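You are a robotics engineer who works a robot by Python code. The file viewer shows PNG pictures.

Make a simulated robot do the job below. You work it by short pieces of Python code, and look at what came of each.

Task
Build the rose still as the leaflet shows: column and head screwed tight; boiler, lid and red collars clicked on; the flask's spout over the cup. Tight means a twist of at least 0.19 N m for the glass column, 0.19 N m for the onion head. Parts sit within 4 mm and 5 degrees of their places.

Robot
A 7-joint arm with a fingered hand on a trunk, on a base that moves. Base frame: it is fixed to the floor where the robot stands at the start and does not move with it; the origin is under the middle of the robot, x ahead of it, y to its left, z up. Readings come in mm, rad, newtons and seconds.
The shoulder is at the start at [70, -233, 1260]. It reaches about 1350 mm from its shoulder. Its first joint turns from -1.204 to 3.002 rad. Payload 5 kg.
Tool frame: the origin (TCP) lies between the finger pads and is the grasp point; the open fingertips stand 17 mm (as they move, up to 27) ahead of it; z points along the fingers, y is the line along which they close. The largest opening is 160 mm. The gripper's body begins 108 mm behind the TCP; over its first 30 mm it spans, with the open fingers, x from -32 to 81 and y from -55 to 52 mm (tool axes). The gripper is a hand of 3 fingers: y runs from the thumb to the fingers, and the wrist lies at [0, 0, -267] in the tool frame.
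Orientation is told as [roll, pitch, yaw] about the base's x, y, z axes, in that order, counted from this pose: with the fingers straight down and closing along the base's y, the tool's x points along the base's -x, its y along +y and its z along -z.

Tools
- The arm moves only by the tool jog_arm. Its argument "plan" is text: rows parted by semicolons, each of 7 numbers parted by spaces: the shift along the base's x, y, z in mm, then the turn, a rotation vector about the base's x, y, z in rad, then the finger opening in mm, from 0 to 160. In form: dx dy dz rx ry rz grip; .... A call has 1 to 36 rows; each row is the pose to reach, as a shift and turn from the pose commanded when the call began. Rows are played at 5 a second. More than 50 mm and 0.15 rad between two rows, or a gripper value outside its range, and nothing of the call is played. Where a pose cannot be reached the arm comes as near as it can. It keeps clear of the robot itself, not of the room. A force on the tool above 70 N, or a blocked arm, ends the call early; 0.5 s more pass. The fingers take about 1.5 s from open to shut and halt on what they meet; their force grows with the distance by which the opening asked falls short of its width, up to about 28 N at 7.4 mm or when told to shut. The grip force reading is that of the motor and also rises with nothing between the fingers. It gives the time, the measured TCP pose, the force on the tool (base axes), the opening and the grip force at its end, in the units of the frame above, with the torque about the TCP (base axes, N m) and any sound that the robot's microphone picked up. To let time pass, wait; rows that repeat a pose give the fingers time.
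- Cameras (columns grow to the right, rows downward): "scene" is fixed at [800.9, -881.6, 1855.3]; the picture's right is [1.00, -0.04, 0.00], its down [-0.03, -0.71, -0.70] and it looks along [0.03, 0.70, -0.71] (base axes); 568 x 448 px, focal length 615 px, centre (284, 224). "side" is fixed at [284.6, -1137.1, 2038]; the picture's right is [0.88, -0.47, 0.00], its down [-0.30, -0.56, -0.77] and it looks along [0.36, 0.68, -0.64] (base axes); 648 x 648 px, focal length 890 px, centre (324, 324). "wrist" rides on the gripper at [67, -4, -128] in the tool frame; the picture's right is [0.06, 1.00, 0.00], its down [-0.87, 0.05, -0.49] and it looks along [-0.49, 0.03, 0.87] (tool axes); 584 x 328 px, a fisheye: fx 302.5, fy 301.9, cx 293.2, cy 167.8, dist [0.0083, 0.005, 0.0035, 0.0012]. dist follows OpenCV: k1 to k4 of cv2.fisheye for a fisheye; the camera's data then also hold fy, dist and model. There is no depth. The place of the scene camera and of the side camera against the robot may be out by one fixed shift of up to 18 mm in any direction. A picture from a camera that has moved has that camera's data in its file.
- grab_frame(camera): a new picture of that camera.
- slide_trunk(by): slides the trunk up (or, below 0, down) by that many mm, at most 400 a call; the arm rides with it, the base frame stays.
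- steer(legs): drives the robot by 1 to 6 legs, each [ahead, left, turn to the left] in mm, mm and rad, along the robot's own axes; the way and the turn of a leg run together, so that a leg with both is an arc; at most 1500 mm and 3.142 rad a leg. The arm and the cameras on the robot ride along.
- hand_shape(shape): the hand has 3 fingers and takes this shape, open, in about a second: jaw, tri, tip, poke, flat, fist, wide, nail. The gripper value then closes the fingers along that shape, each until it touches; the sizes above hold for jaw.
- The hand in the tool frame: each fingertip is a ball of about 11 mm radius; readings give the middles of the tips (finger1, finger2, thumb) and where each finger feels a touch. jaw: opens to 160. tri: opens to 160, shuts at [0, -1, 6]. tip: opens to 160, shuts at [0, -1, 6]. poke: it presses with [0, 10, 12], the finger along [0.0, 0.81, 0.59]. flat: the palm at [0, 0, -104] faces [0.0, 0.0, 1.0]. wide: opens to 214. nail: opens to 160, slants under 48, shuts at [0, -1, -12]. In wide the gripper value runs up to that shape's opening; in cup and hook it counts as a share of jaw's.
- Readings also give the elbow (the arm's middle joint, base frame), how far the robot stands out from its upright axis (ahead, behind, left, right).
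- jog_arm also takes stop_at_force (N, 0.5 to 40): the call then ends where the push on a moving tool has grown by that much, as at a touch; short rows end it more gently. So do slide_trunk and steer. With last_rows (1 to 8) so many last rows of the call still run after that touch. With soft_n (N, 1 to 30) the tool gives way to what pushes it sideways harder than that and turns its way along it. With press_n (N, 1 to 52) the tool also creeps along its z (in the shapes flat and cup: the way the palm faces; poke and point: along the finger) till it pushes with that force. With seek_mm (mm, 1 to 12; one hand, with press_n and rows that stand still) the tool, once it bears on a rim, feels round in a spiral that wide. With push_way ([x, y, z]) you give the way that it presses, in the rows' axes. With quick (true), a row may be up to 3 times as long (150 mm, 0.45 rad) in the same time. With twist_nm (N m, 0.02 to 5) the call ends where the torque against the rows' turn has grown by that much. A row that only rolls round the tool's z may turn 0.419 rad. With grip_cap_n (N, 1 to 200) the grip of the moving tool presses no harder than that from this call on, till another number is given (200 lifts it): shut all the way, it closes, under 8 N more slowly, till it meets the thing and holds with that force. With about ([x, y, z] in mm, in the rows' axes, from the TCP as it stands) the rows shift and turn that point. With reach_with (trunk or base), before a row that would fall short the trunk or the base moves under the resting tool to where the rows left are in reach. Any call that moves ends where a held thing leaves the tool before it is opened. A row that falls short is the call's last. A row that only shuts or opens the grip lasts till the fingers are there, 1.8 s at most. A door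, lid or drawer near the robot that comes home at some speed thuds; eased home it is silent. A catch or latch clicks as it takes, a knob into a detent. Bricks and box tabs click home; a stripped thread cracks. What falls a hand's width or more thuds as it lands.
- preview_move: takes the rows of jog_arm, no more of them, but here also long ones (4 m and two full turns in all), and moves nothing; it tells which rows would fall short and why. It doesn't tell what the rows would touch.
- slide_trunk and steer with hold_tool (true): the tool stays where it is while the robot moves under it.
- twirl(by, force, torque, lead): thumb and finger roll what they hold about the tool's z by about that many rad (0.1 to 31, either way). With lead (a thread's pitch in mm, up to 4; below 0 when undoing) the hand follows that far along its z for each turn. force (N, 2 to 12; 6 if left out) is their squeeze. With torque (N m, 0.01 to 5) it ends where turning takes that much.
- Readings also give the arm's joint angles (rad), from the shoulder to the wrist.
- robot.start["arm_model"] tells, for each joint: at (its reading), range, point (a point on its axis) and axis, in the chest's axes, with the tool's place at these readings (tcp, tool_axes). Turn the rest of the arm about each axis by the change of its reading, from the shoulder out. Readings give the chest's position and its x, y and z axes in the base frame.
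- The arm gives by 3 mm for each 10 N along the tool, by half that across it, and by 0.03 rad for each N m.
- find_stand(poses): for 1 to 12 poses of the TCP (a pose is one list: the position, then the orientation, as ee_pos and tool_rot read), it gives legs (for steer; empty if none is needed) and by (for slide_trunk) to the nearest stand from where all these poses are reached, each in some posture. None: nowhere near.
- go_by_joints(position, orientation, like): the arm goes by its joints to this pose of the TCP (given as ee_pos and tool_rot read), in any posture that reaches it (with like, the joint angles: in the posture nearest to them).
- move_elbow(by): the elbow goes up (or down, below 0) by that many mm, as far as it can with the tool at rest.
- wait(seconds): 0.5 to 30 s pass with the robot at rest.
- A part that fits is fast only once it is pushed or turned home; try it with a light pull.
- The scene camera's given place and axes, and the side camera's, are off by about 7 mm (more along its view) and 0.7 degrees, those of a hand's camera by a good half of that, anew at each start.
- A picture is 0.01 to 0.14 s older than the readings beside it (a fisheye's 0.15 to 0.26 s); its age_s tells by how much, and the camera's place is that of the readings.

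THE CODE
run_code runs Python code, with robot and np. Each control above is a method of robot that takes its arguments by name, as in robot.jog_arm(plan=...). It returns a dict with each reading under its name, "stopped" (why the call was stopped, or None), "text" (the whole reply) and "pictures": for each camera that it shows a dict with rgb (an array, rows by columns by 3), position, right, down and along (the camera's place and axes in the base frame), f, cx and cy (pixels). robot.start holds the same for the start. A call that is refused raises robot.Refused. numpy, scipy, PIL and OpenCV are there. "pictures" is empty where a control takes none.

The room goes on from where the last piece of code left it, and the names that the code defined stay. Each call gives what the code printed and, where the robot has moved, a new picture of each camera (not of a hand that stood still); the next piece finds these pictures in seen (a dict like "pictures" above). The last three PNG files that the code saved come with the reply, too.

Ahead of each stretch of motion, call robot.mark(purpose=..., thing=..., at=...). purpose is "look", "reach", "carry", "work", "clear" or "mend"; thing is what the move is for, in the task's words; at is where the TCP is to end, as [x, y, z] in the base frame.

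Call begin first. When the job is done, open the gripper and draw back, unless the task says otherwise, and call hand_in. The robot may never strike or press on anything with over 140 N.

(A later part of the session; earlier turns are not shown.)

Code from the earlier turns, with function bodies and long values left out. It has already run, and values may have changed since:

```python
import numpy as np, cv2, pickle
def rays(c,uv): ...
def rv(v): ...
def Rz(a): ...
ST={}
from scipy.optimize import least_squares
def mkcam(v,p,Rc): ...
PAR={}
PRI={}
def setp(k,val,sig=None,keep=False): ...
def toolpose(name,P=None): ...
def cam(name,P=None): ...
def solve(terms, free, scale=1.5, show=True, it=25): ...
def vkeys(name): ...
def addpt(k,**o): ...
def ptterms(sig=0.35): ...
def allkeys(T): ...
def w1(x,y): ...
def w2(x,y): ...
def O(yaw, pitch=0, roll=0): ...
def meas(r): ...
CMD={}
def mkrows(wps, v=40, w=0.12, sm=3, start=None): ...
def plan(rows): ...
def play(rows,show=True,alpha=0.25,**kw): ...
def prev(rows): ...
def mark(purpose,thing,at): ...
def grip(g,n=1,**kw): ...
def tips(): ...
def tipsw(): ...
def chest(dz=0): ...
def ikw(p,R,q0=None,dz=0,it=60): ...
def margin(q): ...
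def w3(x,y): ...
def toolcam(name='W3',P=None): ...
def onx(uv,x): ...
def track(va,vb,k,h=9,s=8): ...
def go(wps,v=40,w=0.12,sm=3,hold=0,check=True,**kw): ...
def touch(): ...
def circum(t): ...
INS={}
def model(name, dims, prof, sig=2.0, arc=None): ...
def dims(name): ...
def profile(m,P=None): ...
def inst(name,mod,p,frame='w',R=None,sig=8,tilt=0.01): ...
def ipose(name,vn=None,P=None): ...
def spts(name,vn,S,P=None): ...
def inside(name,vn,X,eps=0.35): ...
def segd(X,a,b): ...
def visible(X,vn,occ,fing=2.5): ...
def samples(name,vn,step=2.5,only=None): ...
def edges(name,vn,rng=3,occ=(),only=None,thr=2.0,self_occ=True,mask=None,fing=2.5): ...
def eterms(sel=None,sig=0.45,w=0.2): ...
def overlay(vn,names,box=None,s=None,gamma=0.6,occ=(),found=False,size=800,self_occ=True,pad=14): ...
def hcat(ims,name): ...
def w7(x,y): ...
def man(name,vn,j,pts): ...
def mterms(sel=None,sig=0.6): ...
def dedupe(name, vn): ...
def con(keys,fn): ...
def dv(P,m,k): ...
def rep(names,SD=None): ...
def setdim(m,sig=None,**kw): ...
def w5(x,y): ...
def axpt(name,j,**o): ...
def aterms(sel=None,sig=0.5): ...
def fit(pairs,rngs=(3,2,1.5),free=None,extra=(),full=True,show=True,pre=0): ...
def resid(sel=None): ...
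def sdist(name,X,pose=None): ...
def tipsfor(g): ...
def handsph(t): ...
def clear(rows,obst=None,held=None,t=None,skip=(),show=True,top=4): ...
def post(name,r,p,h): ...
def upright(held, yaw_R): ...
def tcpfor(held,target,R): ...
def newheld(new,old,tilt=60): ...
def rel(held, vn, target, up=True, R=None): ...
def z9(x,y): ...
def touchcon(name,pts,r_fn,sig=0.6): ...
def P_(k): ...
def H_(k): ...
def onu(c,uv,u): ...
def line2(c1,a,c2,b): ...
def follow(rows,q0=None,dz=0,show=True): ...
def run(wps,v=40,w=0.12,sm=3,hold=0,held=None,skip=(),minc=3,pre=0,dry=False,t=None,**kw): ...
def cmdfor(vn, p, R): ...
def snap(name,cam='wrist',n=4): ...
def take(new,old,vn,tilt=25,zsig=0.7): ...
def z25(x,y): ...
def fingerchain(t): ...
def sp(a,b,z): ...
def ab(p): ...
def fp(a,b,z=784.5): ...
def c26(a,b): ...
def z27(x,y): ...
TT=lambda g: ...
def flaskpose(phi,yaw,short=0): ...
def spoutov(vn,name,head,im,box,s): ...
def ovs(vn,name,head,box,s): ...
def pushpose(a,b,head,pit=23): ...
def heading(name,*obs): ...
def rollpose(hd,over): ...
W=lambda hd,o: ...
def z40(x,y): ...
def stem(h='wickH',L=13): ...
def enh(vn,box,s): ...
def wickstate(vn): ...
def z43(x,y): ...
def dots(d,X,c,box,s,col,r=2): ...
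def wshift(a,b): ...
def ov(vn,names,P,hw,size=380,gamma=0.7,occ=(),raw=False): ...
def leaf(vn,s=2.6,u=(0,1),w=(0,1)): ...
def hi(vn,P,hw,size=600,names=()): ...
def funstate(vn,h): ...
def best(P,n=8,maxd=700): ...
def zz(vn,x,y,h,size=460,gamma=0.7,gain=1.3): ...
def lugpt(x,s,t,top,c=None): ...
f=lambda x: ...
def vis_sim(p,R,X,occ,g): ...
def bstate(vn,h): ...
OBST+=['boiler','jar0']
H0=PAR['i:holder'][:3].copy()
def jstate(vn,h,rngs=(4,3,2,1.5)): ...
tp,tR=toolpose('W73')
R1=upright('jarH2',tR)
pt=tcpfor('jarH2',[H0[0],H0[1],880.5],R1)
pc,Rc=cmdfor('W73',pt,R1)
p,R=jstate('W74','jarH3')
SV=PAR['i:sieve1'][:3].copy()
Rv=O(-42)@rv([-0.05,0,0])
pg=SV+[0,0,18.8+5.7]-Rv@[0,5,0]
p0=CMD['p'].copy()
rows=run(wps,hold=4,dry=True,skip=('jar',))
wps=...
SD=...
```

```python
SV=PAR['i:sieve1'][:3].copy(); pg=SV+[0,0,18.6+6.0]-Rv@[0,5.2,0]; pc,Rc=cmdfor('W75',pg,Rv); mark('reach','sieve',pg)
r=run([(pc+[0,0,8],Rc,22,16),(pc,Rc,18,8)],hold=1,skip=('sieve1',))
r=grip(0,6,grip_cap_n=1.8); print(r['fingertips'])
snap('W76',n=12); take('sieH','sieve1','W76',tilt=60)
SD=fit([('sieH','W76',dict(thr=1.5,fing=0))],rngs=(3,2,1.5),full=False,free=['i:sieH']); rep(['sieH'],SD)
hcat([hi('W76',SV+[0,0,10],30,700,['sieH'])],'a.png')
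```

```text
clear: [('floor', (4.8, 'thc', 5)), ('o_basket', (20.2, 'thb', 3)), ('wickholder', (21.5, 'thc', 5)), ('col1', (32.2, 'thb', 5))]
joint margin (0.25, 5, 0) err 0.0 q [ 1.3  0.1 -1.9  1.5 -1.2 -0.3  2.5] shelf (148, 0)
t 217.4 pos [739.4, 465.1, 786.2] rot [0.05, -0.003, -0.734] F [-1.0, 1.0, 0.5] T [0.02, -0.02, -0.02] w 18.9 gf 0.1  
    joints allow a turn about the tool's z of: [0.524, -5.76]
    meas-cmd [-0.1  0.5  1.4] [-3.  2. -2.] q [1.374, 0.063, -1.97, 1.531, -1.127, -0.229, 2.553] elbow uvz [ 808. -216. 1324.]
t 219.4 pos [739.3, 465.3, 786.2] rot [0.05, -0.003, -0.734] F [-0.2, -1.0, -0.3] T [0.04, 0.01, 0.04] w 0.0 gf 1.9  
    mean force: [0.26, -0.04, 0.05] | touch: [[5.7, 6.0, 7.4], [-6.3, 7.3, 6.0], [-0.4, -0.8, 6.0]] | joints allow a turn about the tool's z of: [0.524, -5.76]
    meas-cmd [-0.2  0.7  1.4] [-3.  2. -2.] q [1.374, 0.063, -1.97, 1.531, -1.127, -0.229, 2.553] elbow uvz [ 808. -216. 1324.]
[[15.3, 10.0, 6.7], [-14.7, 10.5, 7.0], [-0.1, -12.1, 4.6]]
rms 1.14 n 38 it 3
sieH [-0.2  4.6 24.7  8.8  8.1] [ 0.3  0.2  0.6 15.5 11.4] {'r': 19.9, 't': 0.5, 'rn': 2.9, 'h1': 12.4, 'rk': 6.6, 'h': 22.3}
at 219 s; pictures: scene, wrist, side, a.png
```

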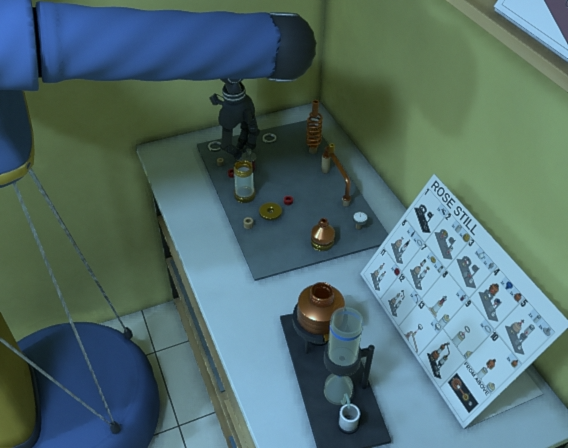

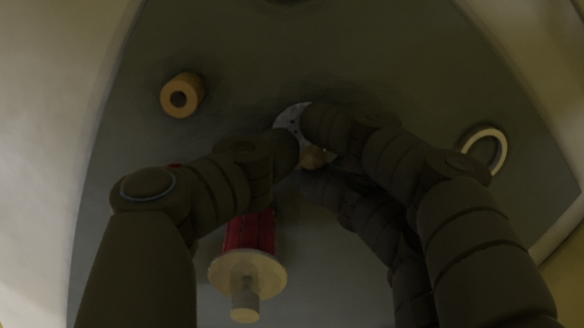

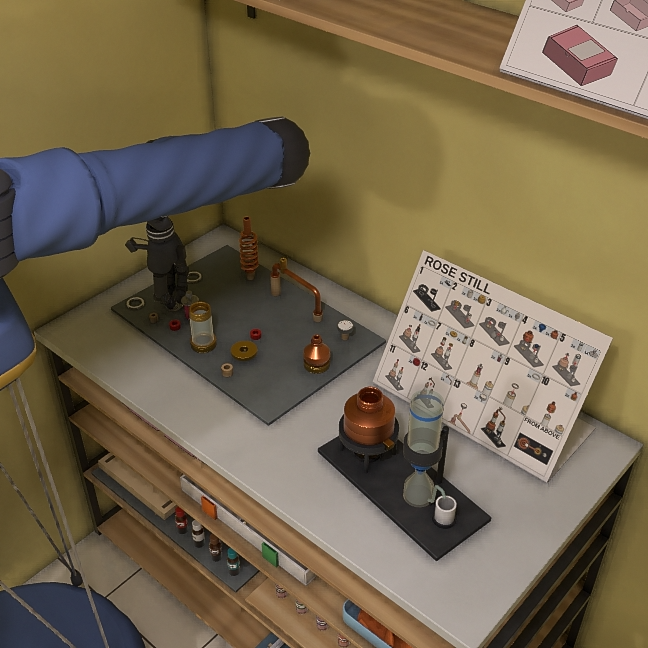

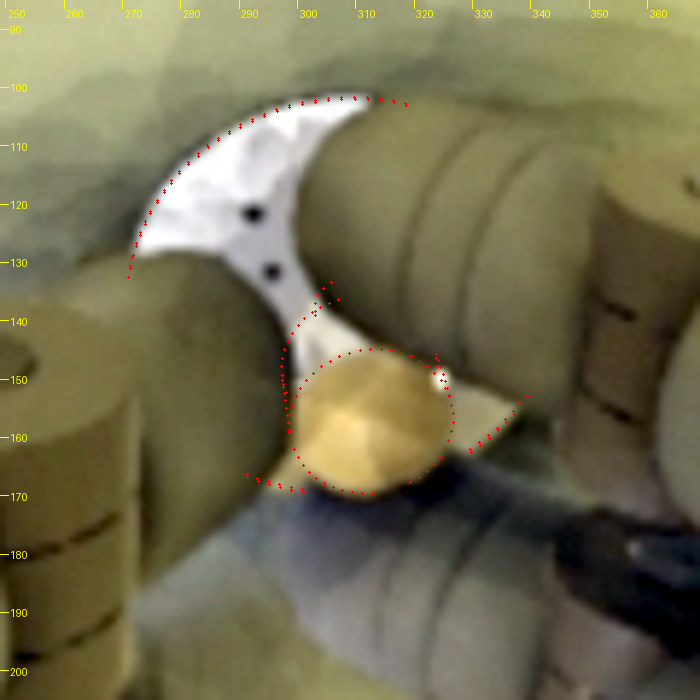

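```python
p0=CMD['p'].copy(); pB=PAR['i:boiler'][:3].copy(); NB=pB+[0,0,90.6]; mark('carry','sieve',NB+[0,0,17])
r=play([(p0,CMD['R'],0)]+[(p0+[0,0,z],CMD['R'],0) for z in (2,6,12,12,12)],grip_cap_n=4); print(r['fingertips'])
snap('W77',n=12); newheld('sieH2','sieH')
SD=fit([('sieH2','W77',dict(thr=1.5,fing=-1))],rngs=(3,2,1.5),full=False,free=['i:sieH2']); rep(['sieH2'],SD)
hcat([hi('W77',SV+[0,0,22],30,700,['sieH2'])],'a.png')
```

```text
t 220.7 pos [739.2, 464.5, 797.8] rot [0.05, -0.003, -0.734] F [-0.2, 0.0, -0.7] T [0.0, -0.01, -0.02] w 0.0 gf 2.4  
    mean force: [0.27, -0.36, -0.48] | touch: [[6.0, 6.2, 5.8], [-6.6, 7.1, 5.7], [0.2, -1.0, 6.1]] | joints allow a turn about the tool's z of: [0.524, -5.934]
    meas-cmd [-0.3 -0.1  1. ] [-3.  2. -2.] q [1.386, 0.068, -1.96, 1.546, -1.14, -0.225, 2.564] elbow uvz [ 807. -219. 1332.]
[[15.0, 8.0, 6.2], [-15.5, 8.5, 6.5], [-0.4, -10.8, 5.4]]
rms 0.98 n 46 it 3
sieH2 [  0.3   4.5  23.4 -11.5  21. ] [ 0.4  0.3  0.8 21.3 10.3] {'r': 19.9, 't': 0.5, 'rn': 2.9, 'h1': 12.4, 'rk': 6.6, 'h': 22.3}
at 221 s; pictures: scene, wrist, side, a.png
```

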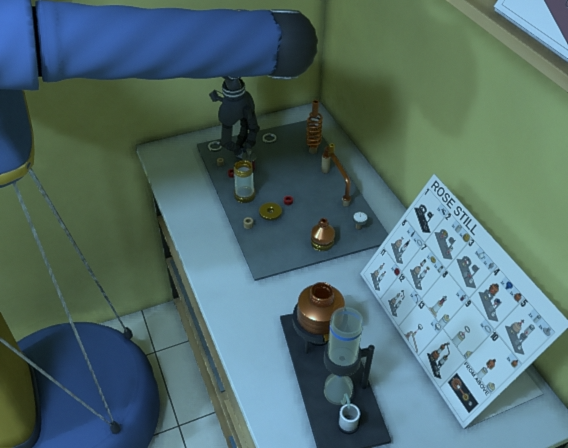

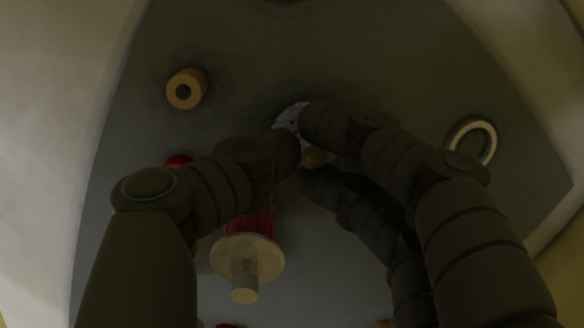

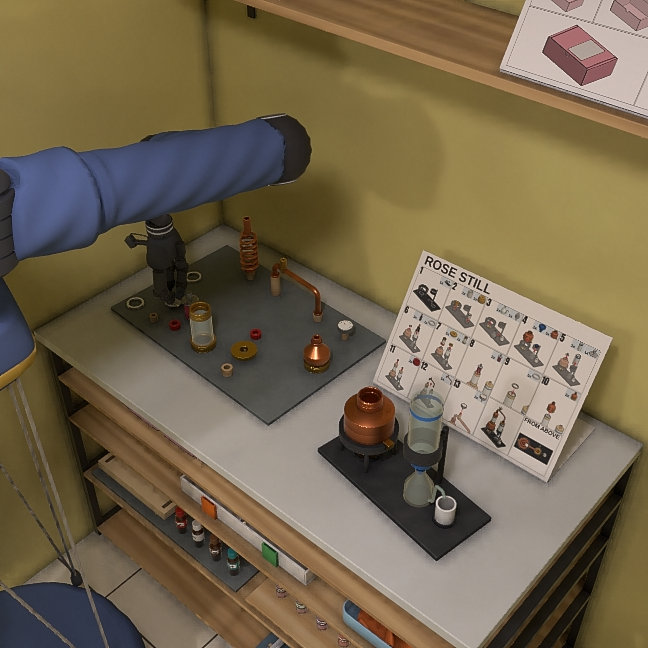

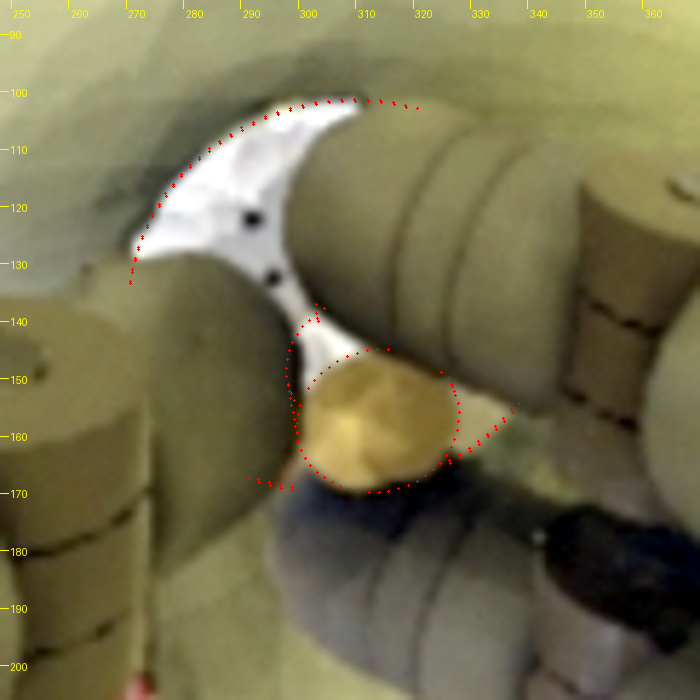

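```python
tp,tR=toolpose('W77'); R1=upright('sieH2',Rz(np.radians(30))@tR); pt=tcpfor('sieH2',NB+[0,0,-7],R1); print(pt); p0=CMD['p'].copy()
wps=[(p0+[0,3,40],None,None,22),(p0+[15,0,100],None,None,32),(np.array([830,280,935.]),None,None),(np.array([900,-80,965.]),R1,None),(pt+[0,10,30],R1,None,24),(pt+[0,0,22],R1,None,12),(pt+[0,0,15],R1,None,8)]
r=run(wps,hold=4,held='sieH2',minc=8)
snap('W78',n=12); snap('S25','side',12); newheld('sieH3','sieH2')
def sstate(vn,h,only=None,thr=1.5,fing=-1,rngs=(4,3,2,1.5),extra=()):
    SD=fit([(h,vn,dict(thr=thr,fing=fing,only=only)),('tripod',vn,dict(thr=1.0,only=[1,2],occ=['boiler',h,'jar'])),('boiler',vn,dict(thr=1.5,only=[2,4,5],occ=[h,'jar'])),('holder',vn,dict(thr=1.0,only=[1,2],occ=[h,'jar']))]+list(extra),rngs=rngs,full=False,free=['i:'+h,'v:'+vn],show=False)
    p,R=ipose(h,vn); print(vn,'in hand',PAR['i:'+h],'base-neck',(p-NB).round(2).tolist(),'tilt',R[:2,2]*1000,PAR['v:'+vn]); resid(lambda a,b:b==vn); return p,R
p,R=sstate('W78','sieH3')
hcat([ov('W78',['sieH3','boiler'],p,55,900,occ=['sieH3']),ov('S25',[],p,45,900)],'a.png')
```

```text
[ 909.1 -146.9  928.7]
clear: [('boiler*', (8.0, 'held', 24)), ('floor*', (10.3, 'held', 0)), ('boiler', (14.1, 'thc', 24)), ('floor', (16.8, 'f2c', 0))]
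joint margin (0.24, 5, 3) err 0.0 q [ 1.6  1.2 -1.9  2.  -1.2 -0.1  1.3] shelf (77, 6)
t 226.6 pos [907.9, -147.5, 942.9] rot [0.07, -0.012, -0.216] F [-0.1, -0.5, -1.3] T [0.04, -0.02, -0.01] w 0.0 gf 3.7  
    mean force: [0.15, -0.17, -0.15] | touch: [[6.9, 7.5, 4.0], [-7.2, 8.6, 4.1], [2.4, 1.1, 4.9]] | joints allow a turn about the tool's z of: [1.745, -4.363]
    meas-cmd [-1.2 -0.6 -0.8] [-3. -0. -4.] q [1.731, 1.22, -2.094, 2.012, -1.138, -0.106, 1.321] elbow uvz [ 483. -728. 1460.]
W78 in hand [  1.1   5.9  22.  -37.6  49. ] base-neck [-1.11, 1.83, 8.87] tilt [11.4 39.3] [ 0.2  1.1  0.6  0.1  0.2 -0.5]
sieH3/W78 n40/80 0.34; tripod/W78 n58/96 0.37; boiler/W78 n76/91 0.62; holder/W78 n52/75 0.45;
at 227 s; pictures: scene, wrist, side, a.png
```

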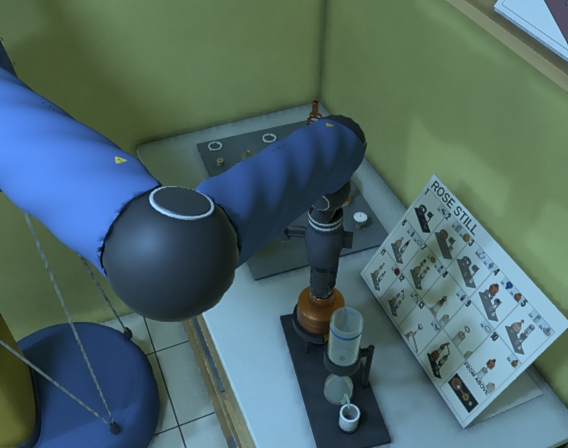

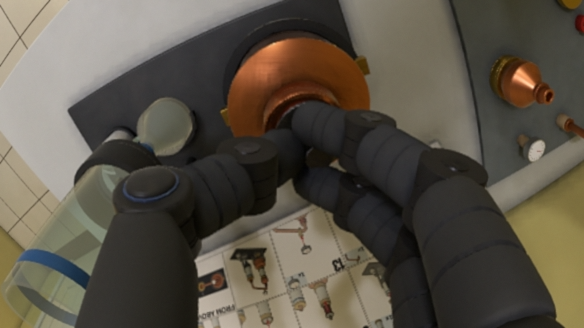

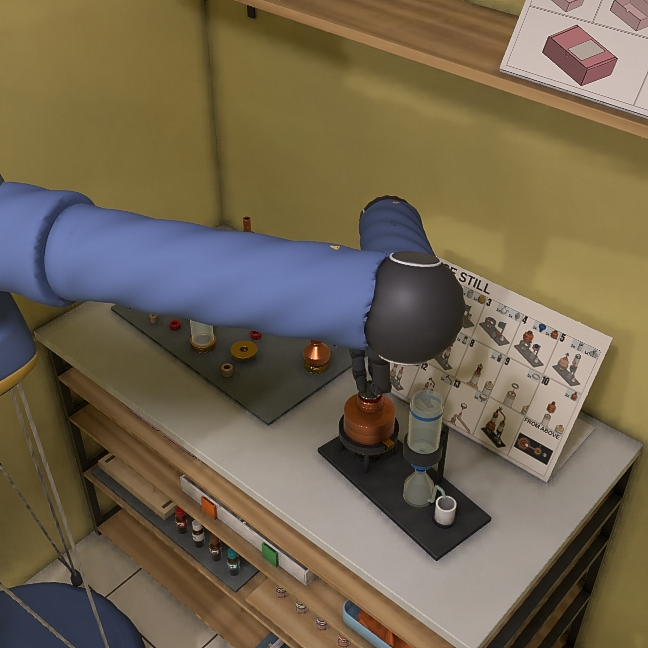

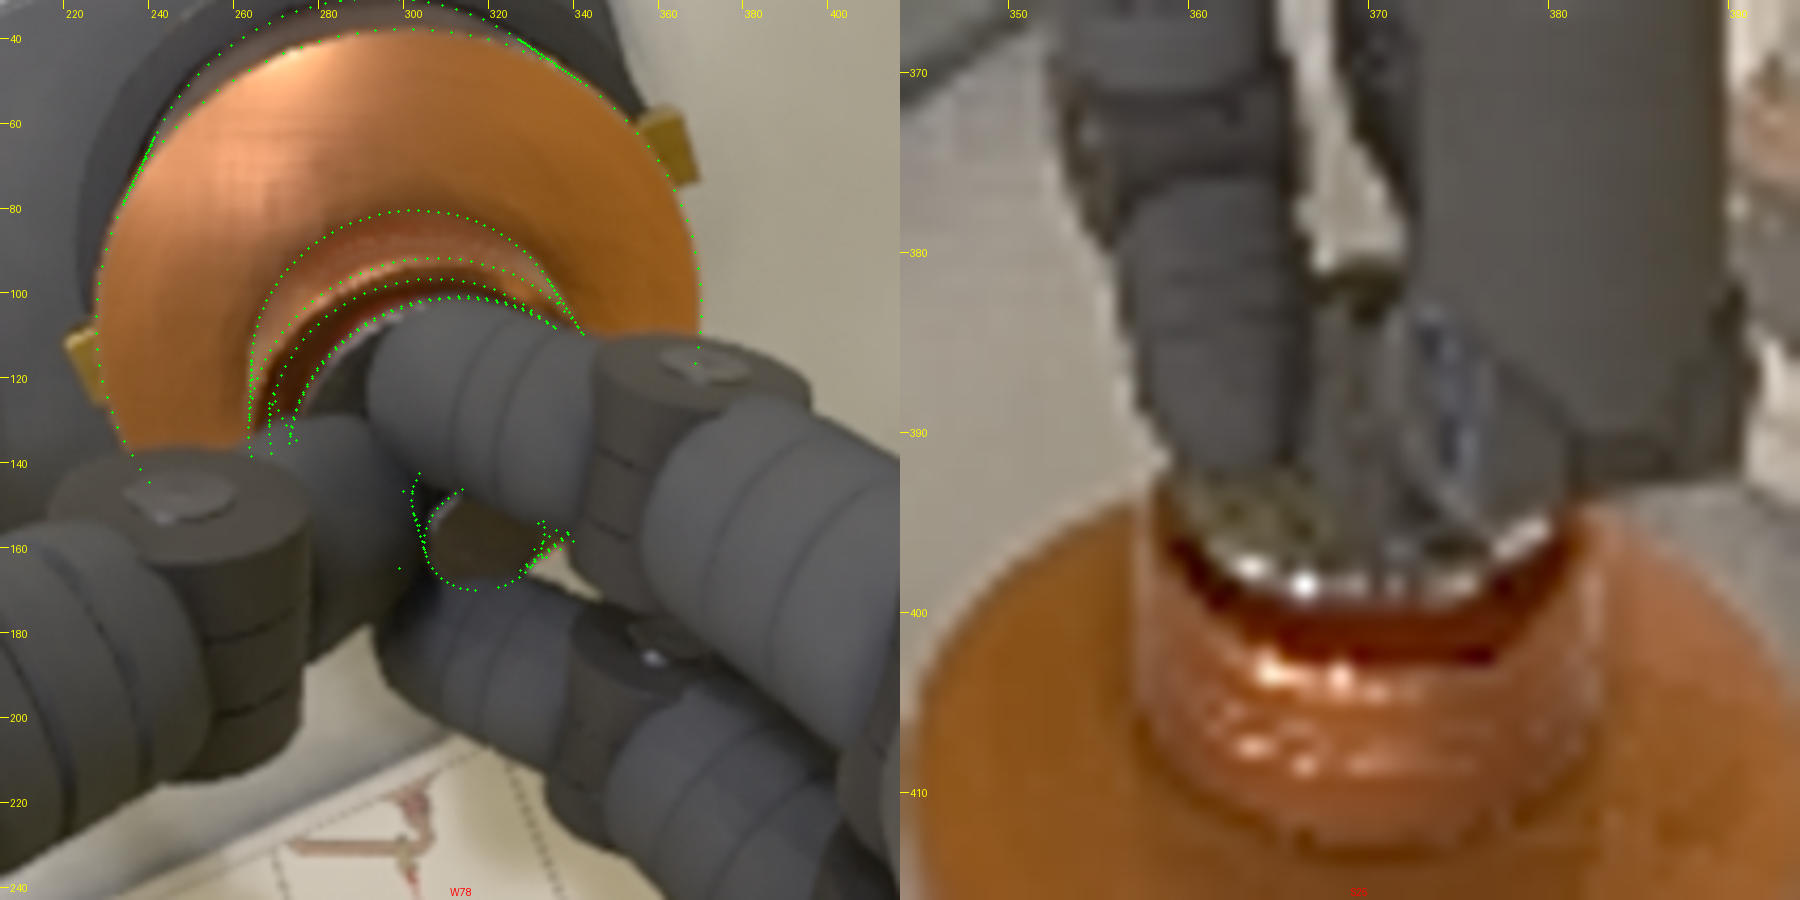

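```python
print(ST['fingertips'])
def both(h,vn,sn,ref,hopts,sopts,rngs=(2,1.5,1.2),tilt=60):
    # held part fitted in the wrist picture and a side picture; the side camera is aligned on the nearby parts
    keep=PAR['side'].copy(); pri=PRI['side']; PRI['side']=(keep.copy(),np.array([3,3,3,3,3,3.]))
    p,R=ipose(h,vn); inst('tmpW',INS[h]['mod'],p,R=R,sig=3,tilt=tilt)
    fit([(n,sn,o) for n,o in ref],rngs=(2,1.5,1.2),full=False,free=['side'],show=False)
    SD=fit([('tmpW',vn,hopts),('tmpW',sn,sopts)],rngs=rngs,full=False,free=['i:tmpW'],show=False); p,R=ipose('tmpW'); im=ov(sn,['tmpW']+[ref[0][0]],p,45,700,occ=['tmpW']); resid(lambda a,b:a=='tmpW')
    PAR['side']=keep; PRI['side']=pri; print('sd',SD['i:tmpW']); return p,R,im
setdim('sieve',t=1.8,h1=13.7,h=23.6); PAR['i:sieH3'][2]+=1.3
p,R,im=both('sieH3','W78','S25',[('boiler',dict(thr=2,only=[1,2,3,4],occ=['tripod','jar','tmpW'],mask=lambda u:u[:,1]>396)),('tripod',dict(thr=2,only=[1,2],occ=['boiler']))],dict(thr=1.5,fing=-2,only=[1,2,5,6]),dict(thr=3,only=[1,2],mask=lambda u:u[:,1]>393))
print((p-NB).round(2).tolist(),R[:2,2]*1000)
hcat([hi('W78',p+[0,0,8],28,700,['tmpW']),im],'a.png')
```

```text
[[14.6, 5.5, 6.8], [-14.7, 6.5, 5.8], [-0.4, -9.1, 3.4]]
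tmpW/W78 n56/107 0.43; tmpW/S25 n17/24 0.46; 
sd [ 0.3  0.2  0.6 16.5 10. ]
[-1.25, 1.89, 7.65] [ 7.7 41.9]
at 227 s; pictures: a.png
```

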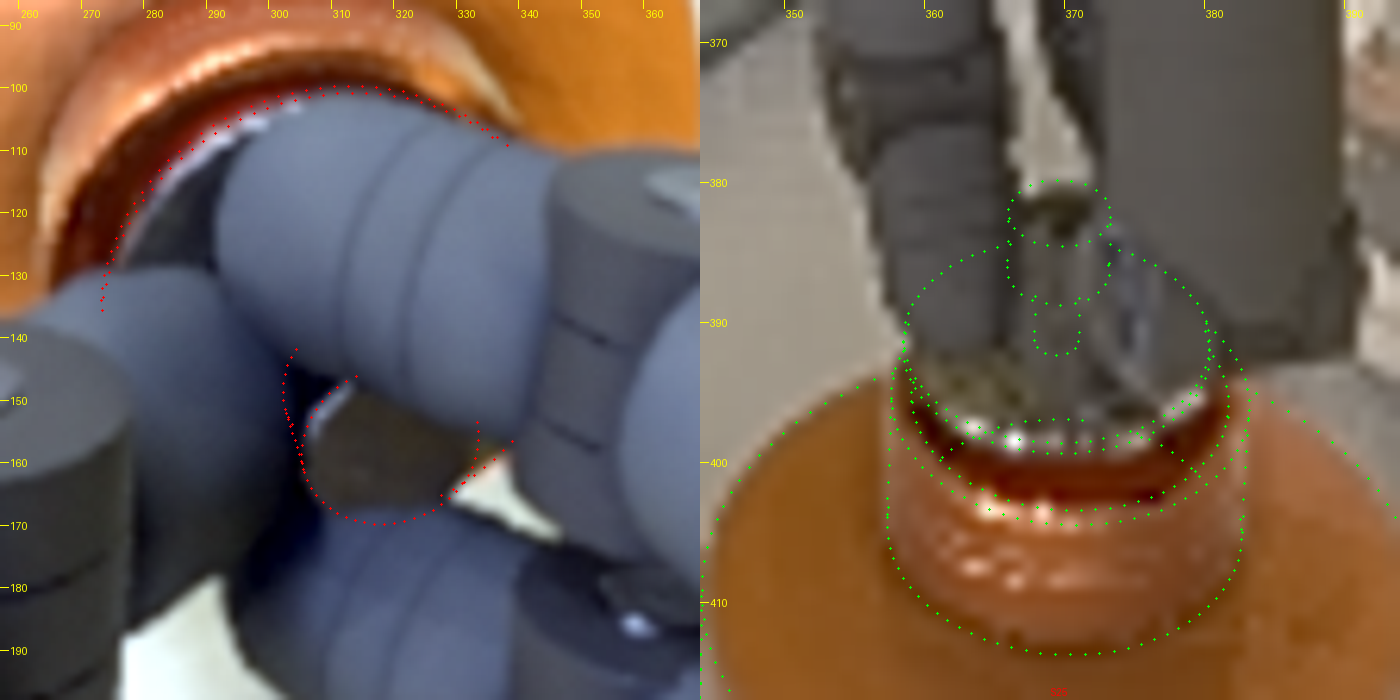

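```python
tp,tR=toolpose('W78'); pd=NB+np.array([-0.8,1.85,7.7]); d_t=tR.T@(pd-tp); ax=np.array([.008,.032,1]); R1=rv(np.cross(ax,[0,0,1]))@tR
pt=NB+[0,0,-8]-R1@d_t; pc,Rc=cmdfor('W78',pt,R1); mark('carry','sieve',pt)
rows=[(pc+[0,0,z],Rc,0) for z in (13,11.5,10,8,6,4,2.5,1,0,-1,-2)]
r=play(rows,stop_at_force=2.5,grip_cap_n=2.5); print(r['fingertips'],pt)
snap('W79',n=12); snap('S26','side',12); newheld('sieH4','sieH3'); p,R=sstate('W79','sieH4',only=[5,6],fing=-2,rngs=(2,1.5))
hcat([ov('W79',['boiler'],p,45,800),ov('S26',[],p,45,800)],'a.png')
```

```text
t 228.1 pos [908.4, -149.2, 937.9] rot [0.104, -0.012, -0.214] F [-0.2, 0.4, 0.6] T [-0.02, 0.03, 0.0] w 0.0 gf 2.0 STOP: stopped in row 5: the force on the tool changed by as much as was asked; the commanded pose now lies on the row's line, as far along as the tool got
    touch: [[6.5, 6.6, 4.6], [-6.3, 7.0, 5.2], [0.9, 0.8, 4.8]] | joints allow a turn about the tool's z of: [1.745, -4.189] | stopped in row 5: the force on the tool changed by as much as was asked; the commanded pose now lies on the row's line, as far along as the tool got
    meas-cmd [-1.4  0.3 12.1] [-2.  1. -2.] q [1.717, 1.244, -2.091, 2.011, -1.101, -0.106, 1.288] elbow uvz [ 470. -736. 1458.]
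[[15.3, 5.7, 5.8], [-14.7, 6.5, 5.8], [0.2, -9.6, 5.1]] [ 909.2 -149.   927.2]
W79 in hand [  0.9   6.4  24.1 -19.6  23.8] base-neck [0.26, -0.06, 1.24] tilt [ -8. -22.] [ 0.3  0.4 -0.4  0.4  0.1 -1.1]
sieH4/W79 n20/34 0.51; tripod/W79 n69/97 0.39; boiler/W79 n68/80 0.50; holder/W79 n56/70 0.31;
at 228 s; pictures: scene, wrist, side, a.png
```

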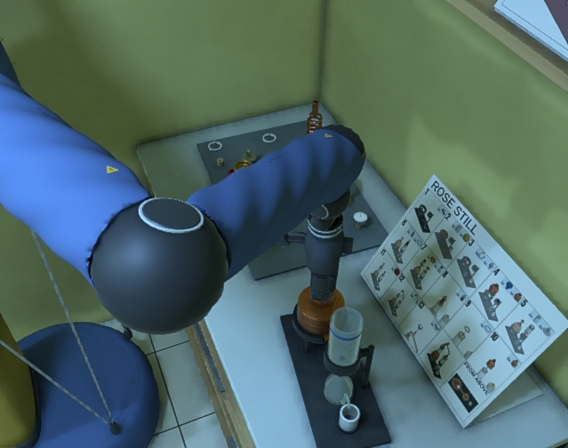

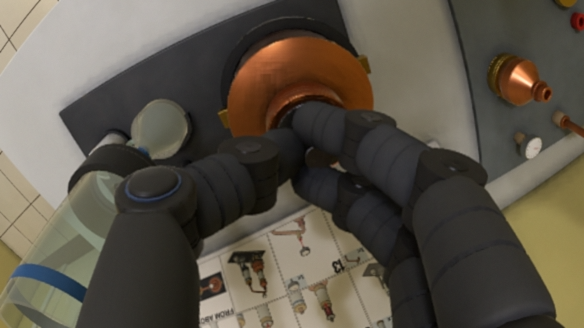

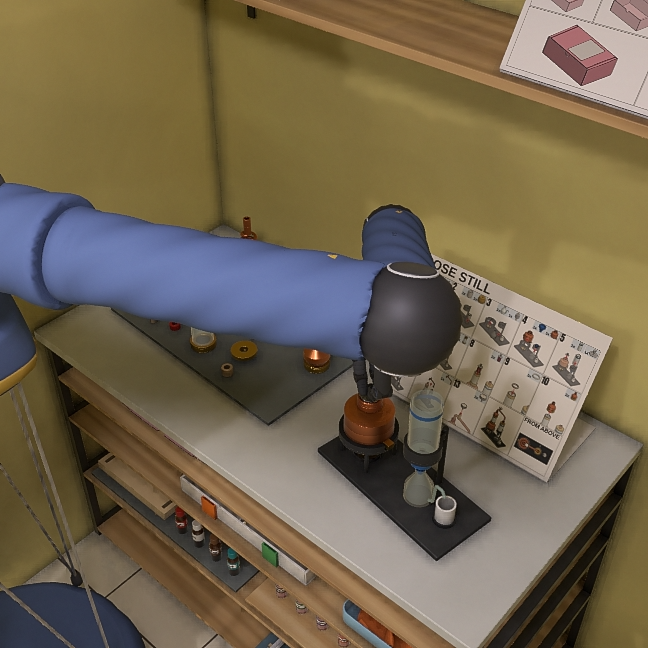

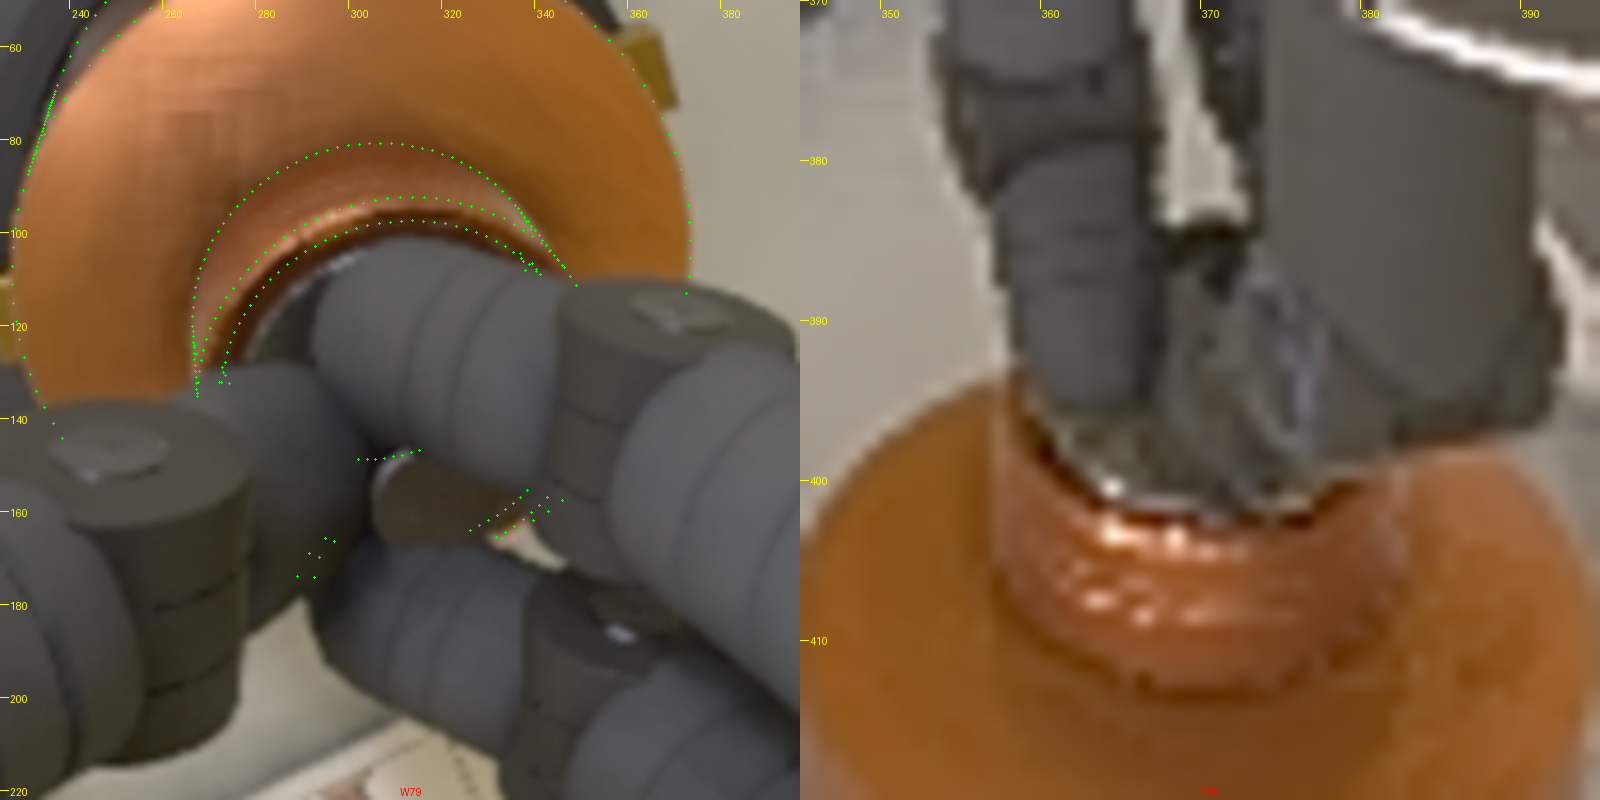

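```python
tp,tR=toolpose('W79'); dxy=tR@np.array([0.55,-0.4,0]); dxy[2]=0; p0=CMD['p']+dxy
rows=[(p0+[0,0,z],CMD['R'],0) for z in (0,-1.5,-3,-4.5,-6,-7.5,-9,-10,-11,-12)]
r=play(rows,stop_at_force=4); print(r['fingertips'])
snap('W80',n=12); snap('S27','side',12); newheld('sieH5','sieH4'); p,R=sstate('W80','sieH5',only=[5,6],fing=-2,rngs=(2,1.5))
hcat([ov('W80',['boiler'],p,45,800),ov('S27',[],p,45,800)],'a.png')
```

```text
t 229.8 pos [908.6, -149.2, 934.4] rot [0.104, -0.012, -0.214] F [-1.3, -1.0, 0.3] T [-0.02, -0.02, 0.01] w 0.0 gf 2.3 STOP: stopped in row 6: the force on the tool changed by as much as was asked; the commanded pose now lies on the row's line, as far along as the tool got
    touch: [[6.8, 6.7, 4.4], [-6.1, 6.9, 3.7], [0.2, 0.4, 5.4]] | joints allow a turn about the tool's z of: [1.745, -4.189] | stopped in row 6: the force on the tool changed by as much as was asked; the commanded pose now lies on the row's line, as far along as the tool got
    meas-cmd [0.8 0.3 8.5] [0. 0. 0.] q [1.709, 1.241, -2.089, 2.007, -1.096, -0.11, 1.288] elbow uvz [ 471. -737. 1454.]
[[14.5, 5.0, 6.0], [-15.3, 6.4, 6.2], [0.2, -9.6, 5.1]]
W80 in hand [ 0.6  6.6 23.7 -7.9 34.4] base-neck [0.26, 1.06, -2.04] tilt [  6.8 -27.2] [ 0.7  0.7 -0.4  0.8  0.2 -0.1]
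sieH5/W80 n19/33 0.53; tripod/W80 n61/97 0.41; boiler/W80 n65/72 0.63; holder/W80 n59/68 0.36;
at 230 s; pictures: scene, wrist, side, a.png
```

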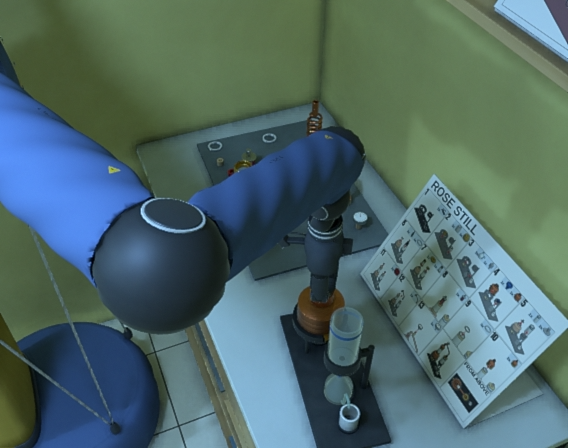

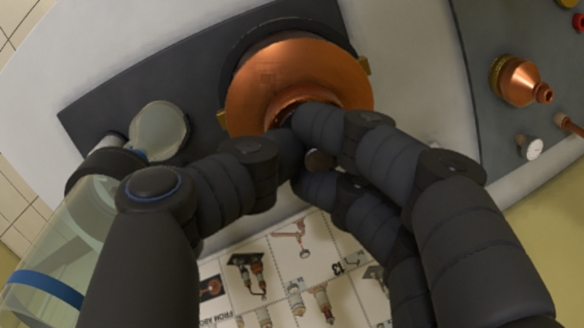

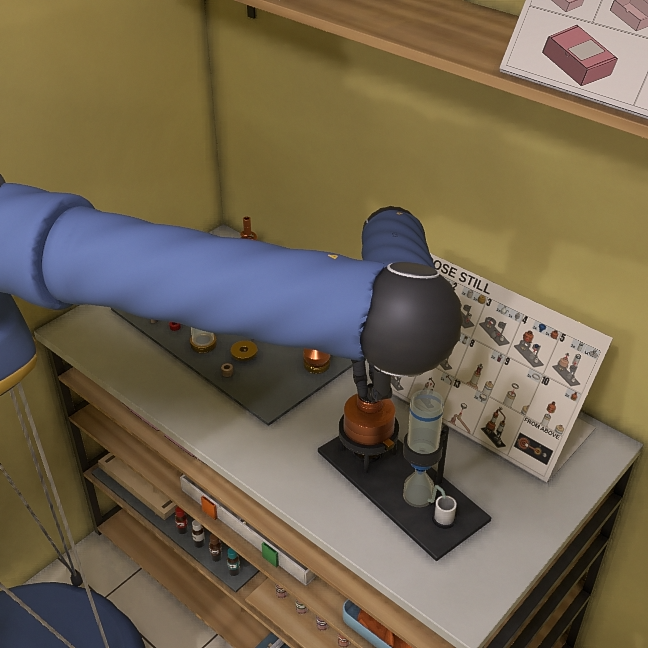

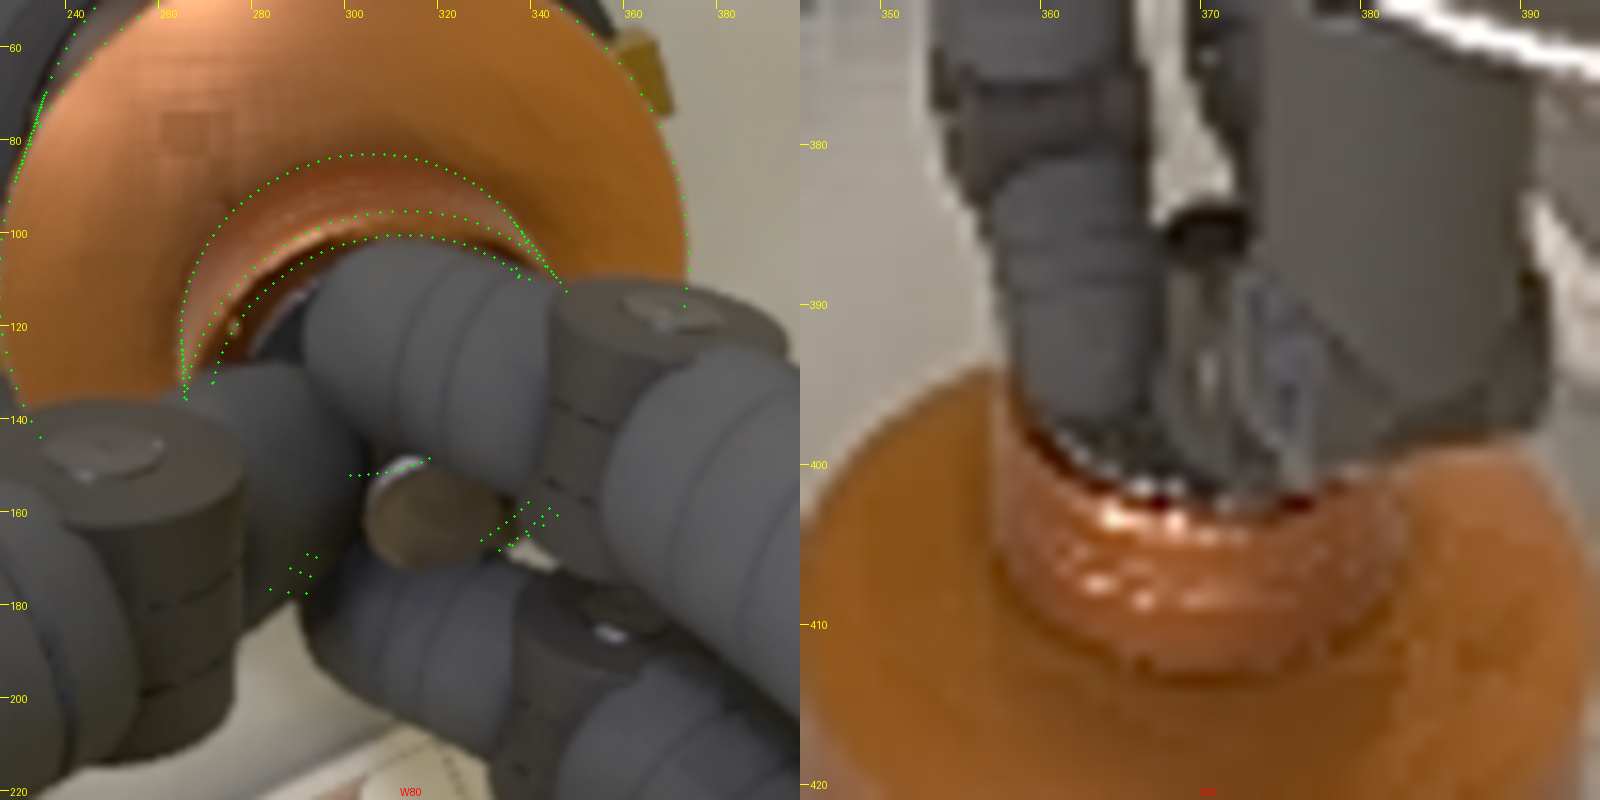

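```python
hcat([zz(v,300,135,45,600,gamma=0.6,gain=1.6) for v in ('W78','W79','W80')],'a.png')
```

```text
at 230 s; pictures: a.png
```

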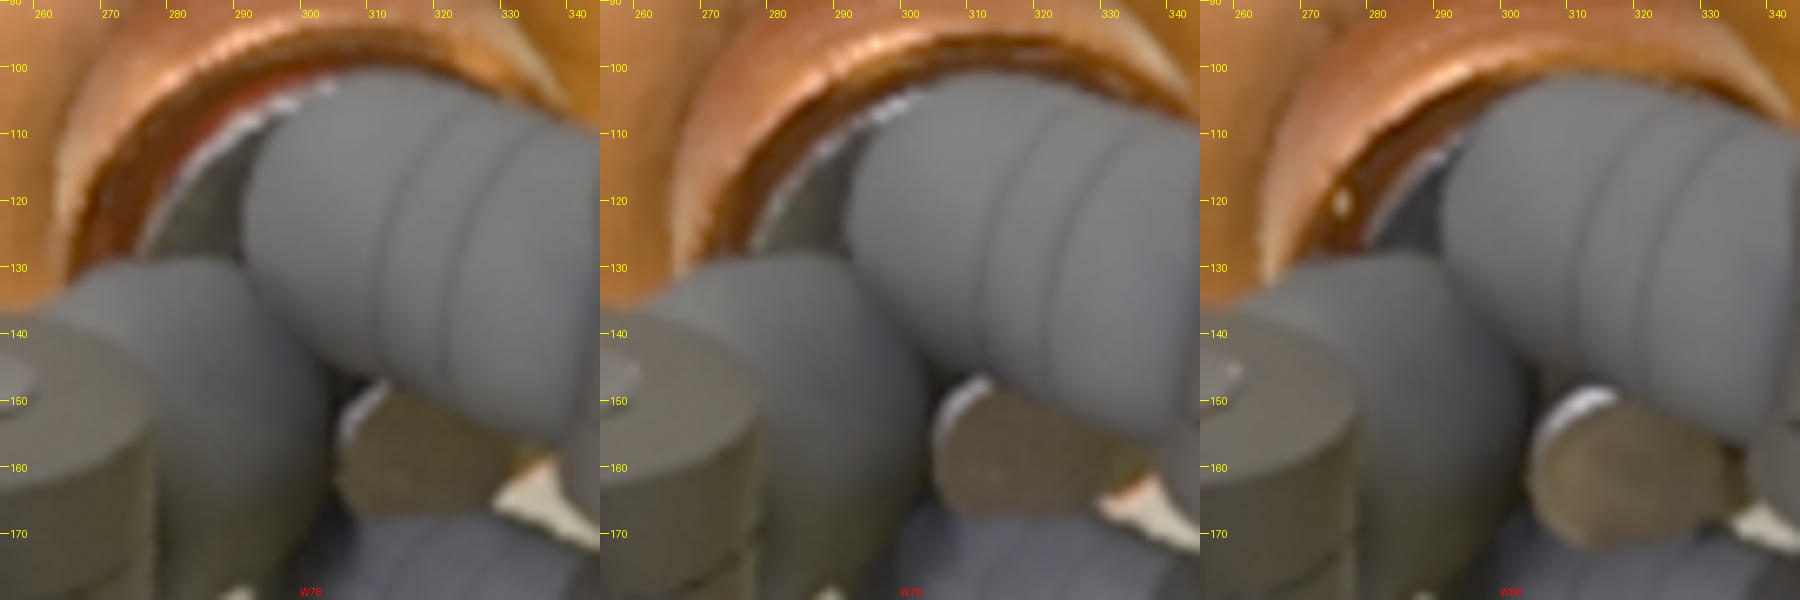

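```python
setdim('sieve',r=19.75,rk=6.5)
D={'W78':([(275.2,128.2),(279.8,118.5),(287.2,110.2),(297,104.5),(305.2,102)],[(305.2,156.8),(307.5,150.8),(312.8,147),(308.2,165.8)]),
'W79':([(277.2,126.8),(281.2,118.5),(288,111.3),(297.8,105),(303,103.2)],[(305,156),(307.5,149.7),(312.8,146.5),(307.8,165.5)]),
'W80':([(279,126.5),(283.5,119.2),(289.5,112.8),(294,110.2)],[(304.2,160.5),(306.8,152.2),(315,147.8),(307.5,169.5),(318,172.2),(330,167.2),(333.3,159.8)])}
def cfit(vn,circs,p0,ax0=(0,0),prior=None,sig=0.4):
    # circs: list of (r,h,pts); returns base point and axis in the world
    c=cam(vn); tp,tR=toolpose(vn)
    def f(x):
        R=rv([-x[4]/1000,x[3]/1000,0]); out=[]
        for r_,h_,pts in circs:
            d=rays(c,np.array(pts,float)); C=x[:3]+R[:,2]*h_; t=((C-c['position'])@R[:,2])/(d@R[:,2]); X=c['position']+d*t[:,None]; out.append((np.linalg.norm(X-C,axis=1)-r_)*c['f']/t/sig)
        if prior: out.append(np.atleast_1d(prior(x,R,tp,tR)))
        return np.concatenate(out)
    S=least_squares(f,[*p0,*ax0]); sd=np.sqrt(np.diag(np.linalg.inv(S.jac.T@S.jac))); return S.x,sd,S.fun
for vn,z0,zs in (('W78',25.6,0.7),('W79',25.6,0.8),('W80',23,2)):
    tp,tR=toolpose(vn)
    x,sd,res=cfit(vn,[(19.75,1.0,D[vn][0]),(6.5,23.6,D[vn][1])],NB+[0,0,2],prior=lambda x,R,tp,tR:[((tR.T@(x[:3]+R[:,2]*18-tp))[0]-0.3)/0.4,((tR.T@(x[:3]-tp))[2]-z0)/zs,x[3]/100,x[4]/100])
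    print(vn,(x[:3]-NB).round(2).tolist(),x[3:],sd,'in tool',tR.T@(x[:3]-tp),'knob',tR.T@(x[:3]+rv([-x[4]/1000,x[3]/1000,0])[:,2]*23.6-tp),res.round(1))
```

```text
W78 [-0.4, 2.01, 5.5] [18.9 31.1] [ 0.3  0.3  0.6 13.9 13.9] in tool [ 0.5  6.  25.4] knob [-0.   8.5  1.9] [-0.  -0.   0.4 -0.1 -0.3 -0.2  0.6 -0.6 -0.1 -0.5 -0.3  0.2  0.3]
W79 [1.08, 0.42, 0.11] [-17. -40.] [ 0.3  0.3  0.6 14.  14.5] in tool [ 0.2  6.9 25.3] knob [0.1 8.3 1.8] [-0.1  0.3 -0.3  0.1 -0.1 -0.4  1.  -0.7 -0.  -0.5 -0.3 -0.2 -0.4]
W80 [1.21, 1.5, 0.08] [-61.7 -71.8] [ 0.4  0.4  0.6 17.2 18.4] in tool [-0.2  7.5 21.7] knob [ 0.6  7.9 -1.9] [ 0.1 -0.1  0.5 -0.6 -0.2  1.2 -0.6  1.7 -1.5  0.5  1.5  0.2 -0.7 -0.6 -0.7]
at 230 s; pictures: none, as the robot has not moved
```

```python
tp,tR=toolpose('W80'); d_t=tR.T@(x[:3]-tp); R1=rv(np.cross([-0.025,-0.045,1],[0,0,1]))@tR
pt=NB+[-0.5,-0.4,-8]-R1@d_t; pc,Rc=cmdfor('W80',pt,R1); mark('carry','sieve',pt)
rows=[(pc+[0,0,z],Rc,0) for z in (8.8,8.6,8,6.5,5,3.5,2,1,0)]
r=play(rows,stop_at_force=4); print(r['fingertips'],pt)
snap('W81',n=12); snap('S28','side',12); newheld('sieH6','sieH5'); p,R=sstate('W81','sieH6',only=[5,6],fing=-2,rngs=(2,1.5))
hcat([zz('W81',300,135,45,700,gamma=0.6,gain=1.6),ov('S28',[],p,45,700)],'a.png')
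```

```text
t 231.7 pos [908.5, -150.5, 930.9] rot [0.058, 0.004, -0.215] F [0.2, 0.6, 1.7] T [-0.09, 0.0, 0.01] w 0.0 gf 2.1 STOP: stopped in row 7: the force on the tool changed by as much as was asked; the commanded pose now lies on the row's line, as far along as the tool got
    touch: [[6.8, 7.3, 3.7], [-7.2, 8.3, 3.9], [1.4, -3.0, 8.8]] | joints allow a turn about the tool's z of: [1.745, -4.363] | stopped in row 7: the force on the tool changed by as much as was asked; the commanded pose now lies on the row's line, as far along as the tool got
    meas-cmd [ 1.1 -0.4  4.1] [ 3.  0. -1.] q [1.707, 1.21, -2.089, 1.99, -1.138, -0.099, 1.309] elbow uvz [ 489. -727. 1458.]
[[14.5, 5.0, 6.0], [-15.3, 6.4, 6.2], [0.2, -9.6, 5.1]] [ 907.9 -149.6  926. ]
W81 in hand [ 1.5  6.9 20.3  4.4 14. ] base-neck [-0.93, -1.21, -1.14] tilt [19.9 -5.5] [ 0.4  0.4  0.5 -0.4  0.2 -0.5]
sieH6/W81 n23/36 0.45; tripod/W81 n59/94 0.38; boiler/W81 n63/64 0.52; holder/W81 n52/68 0.36;
at 232 s; pictures: scene, wrist, side, a.png
```

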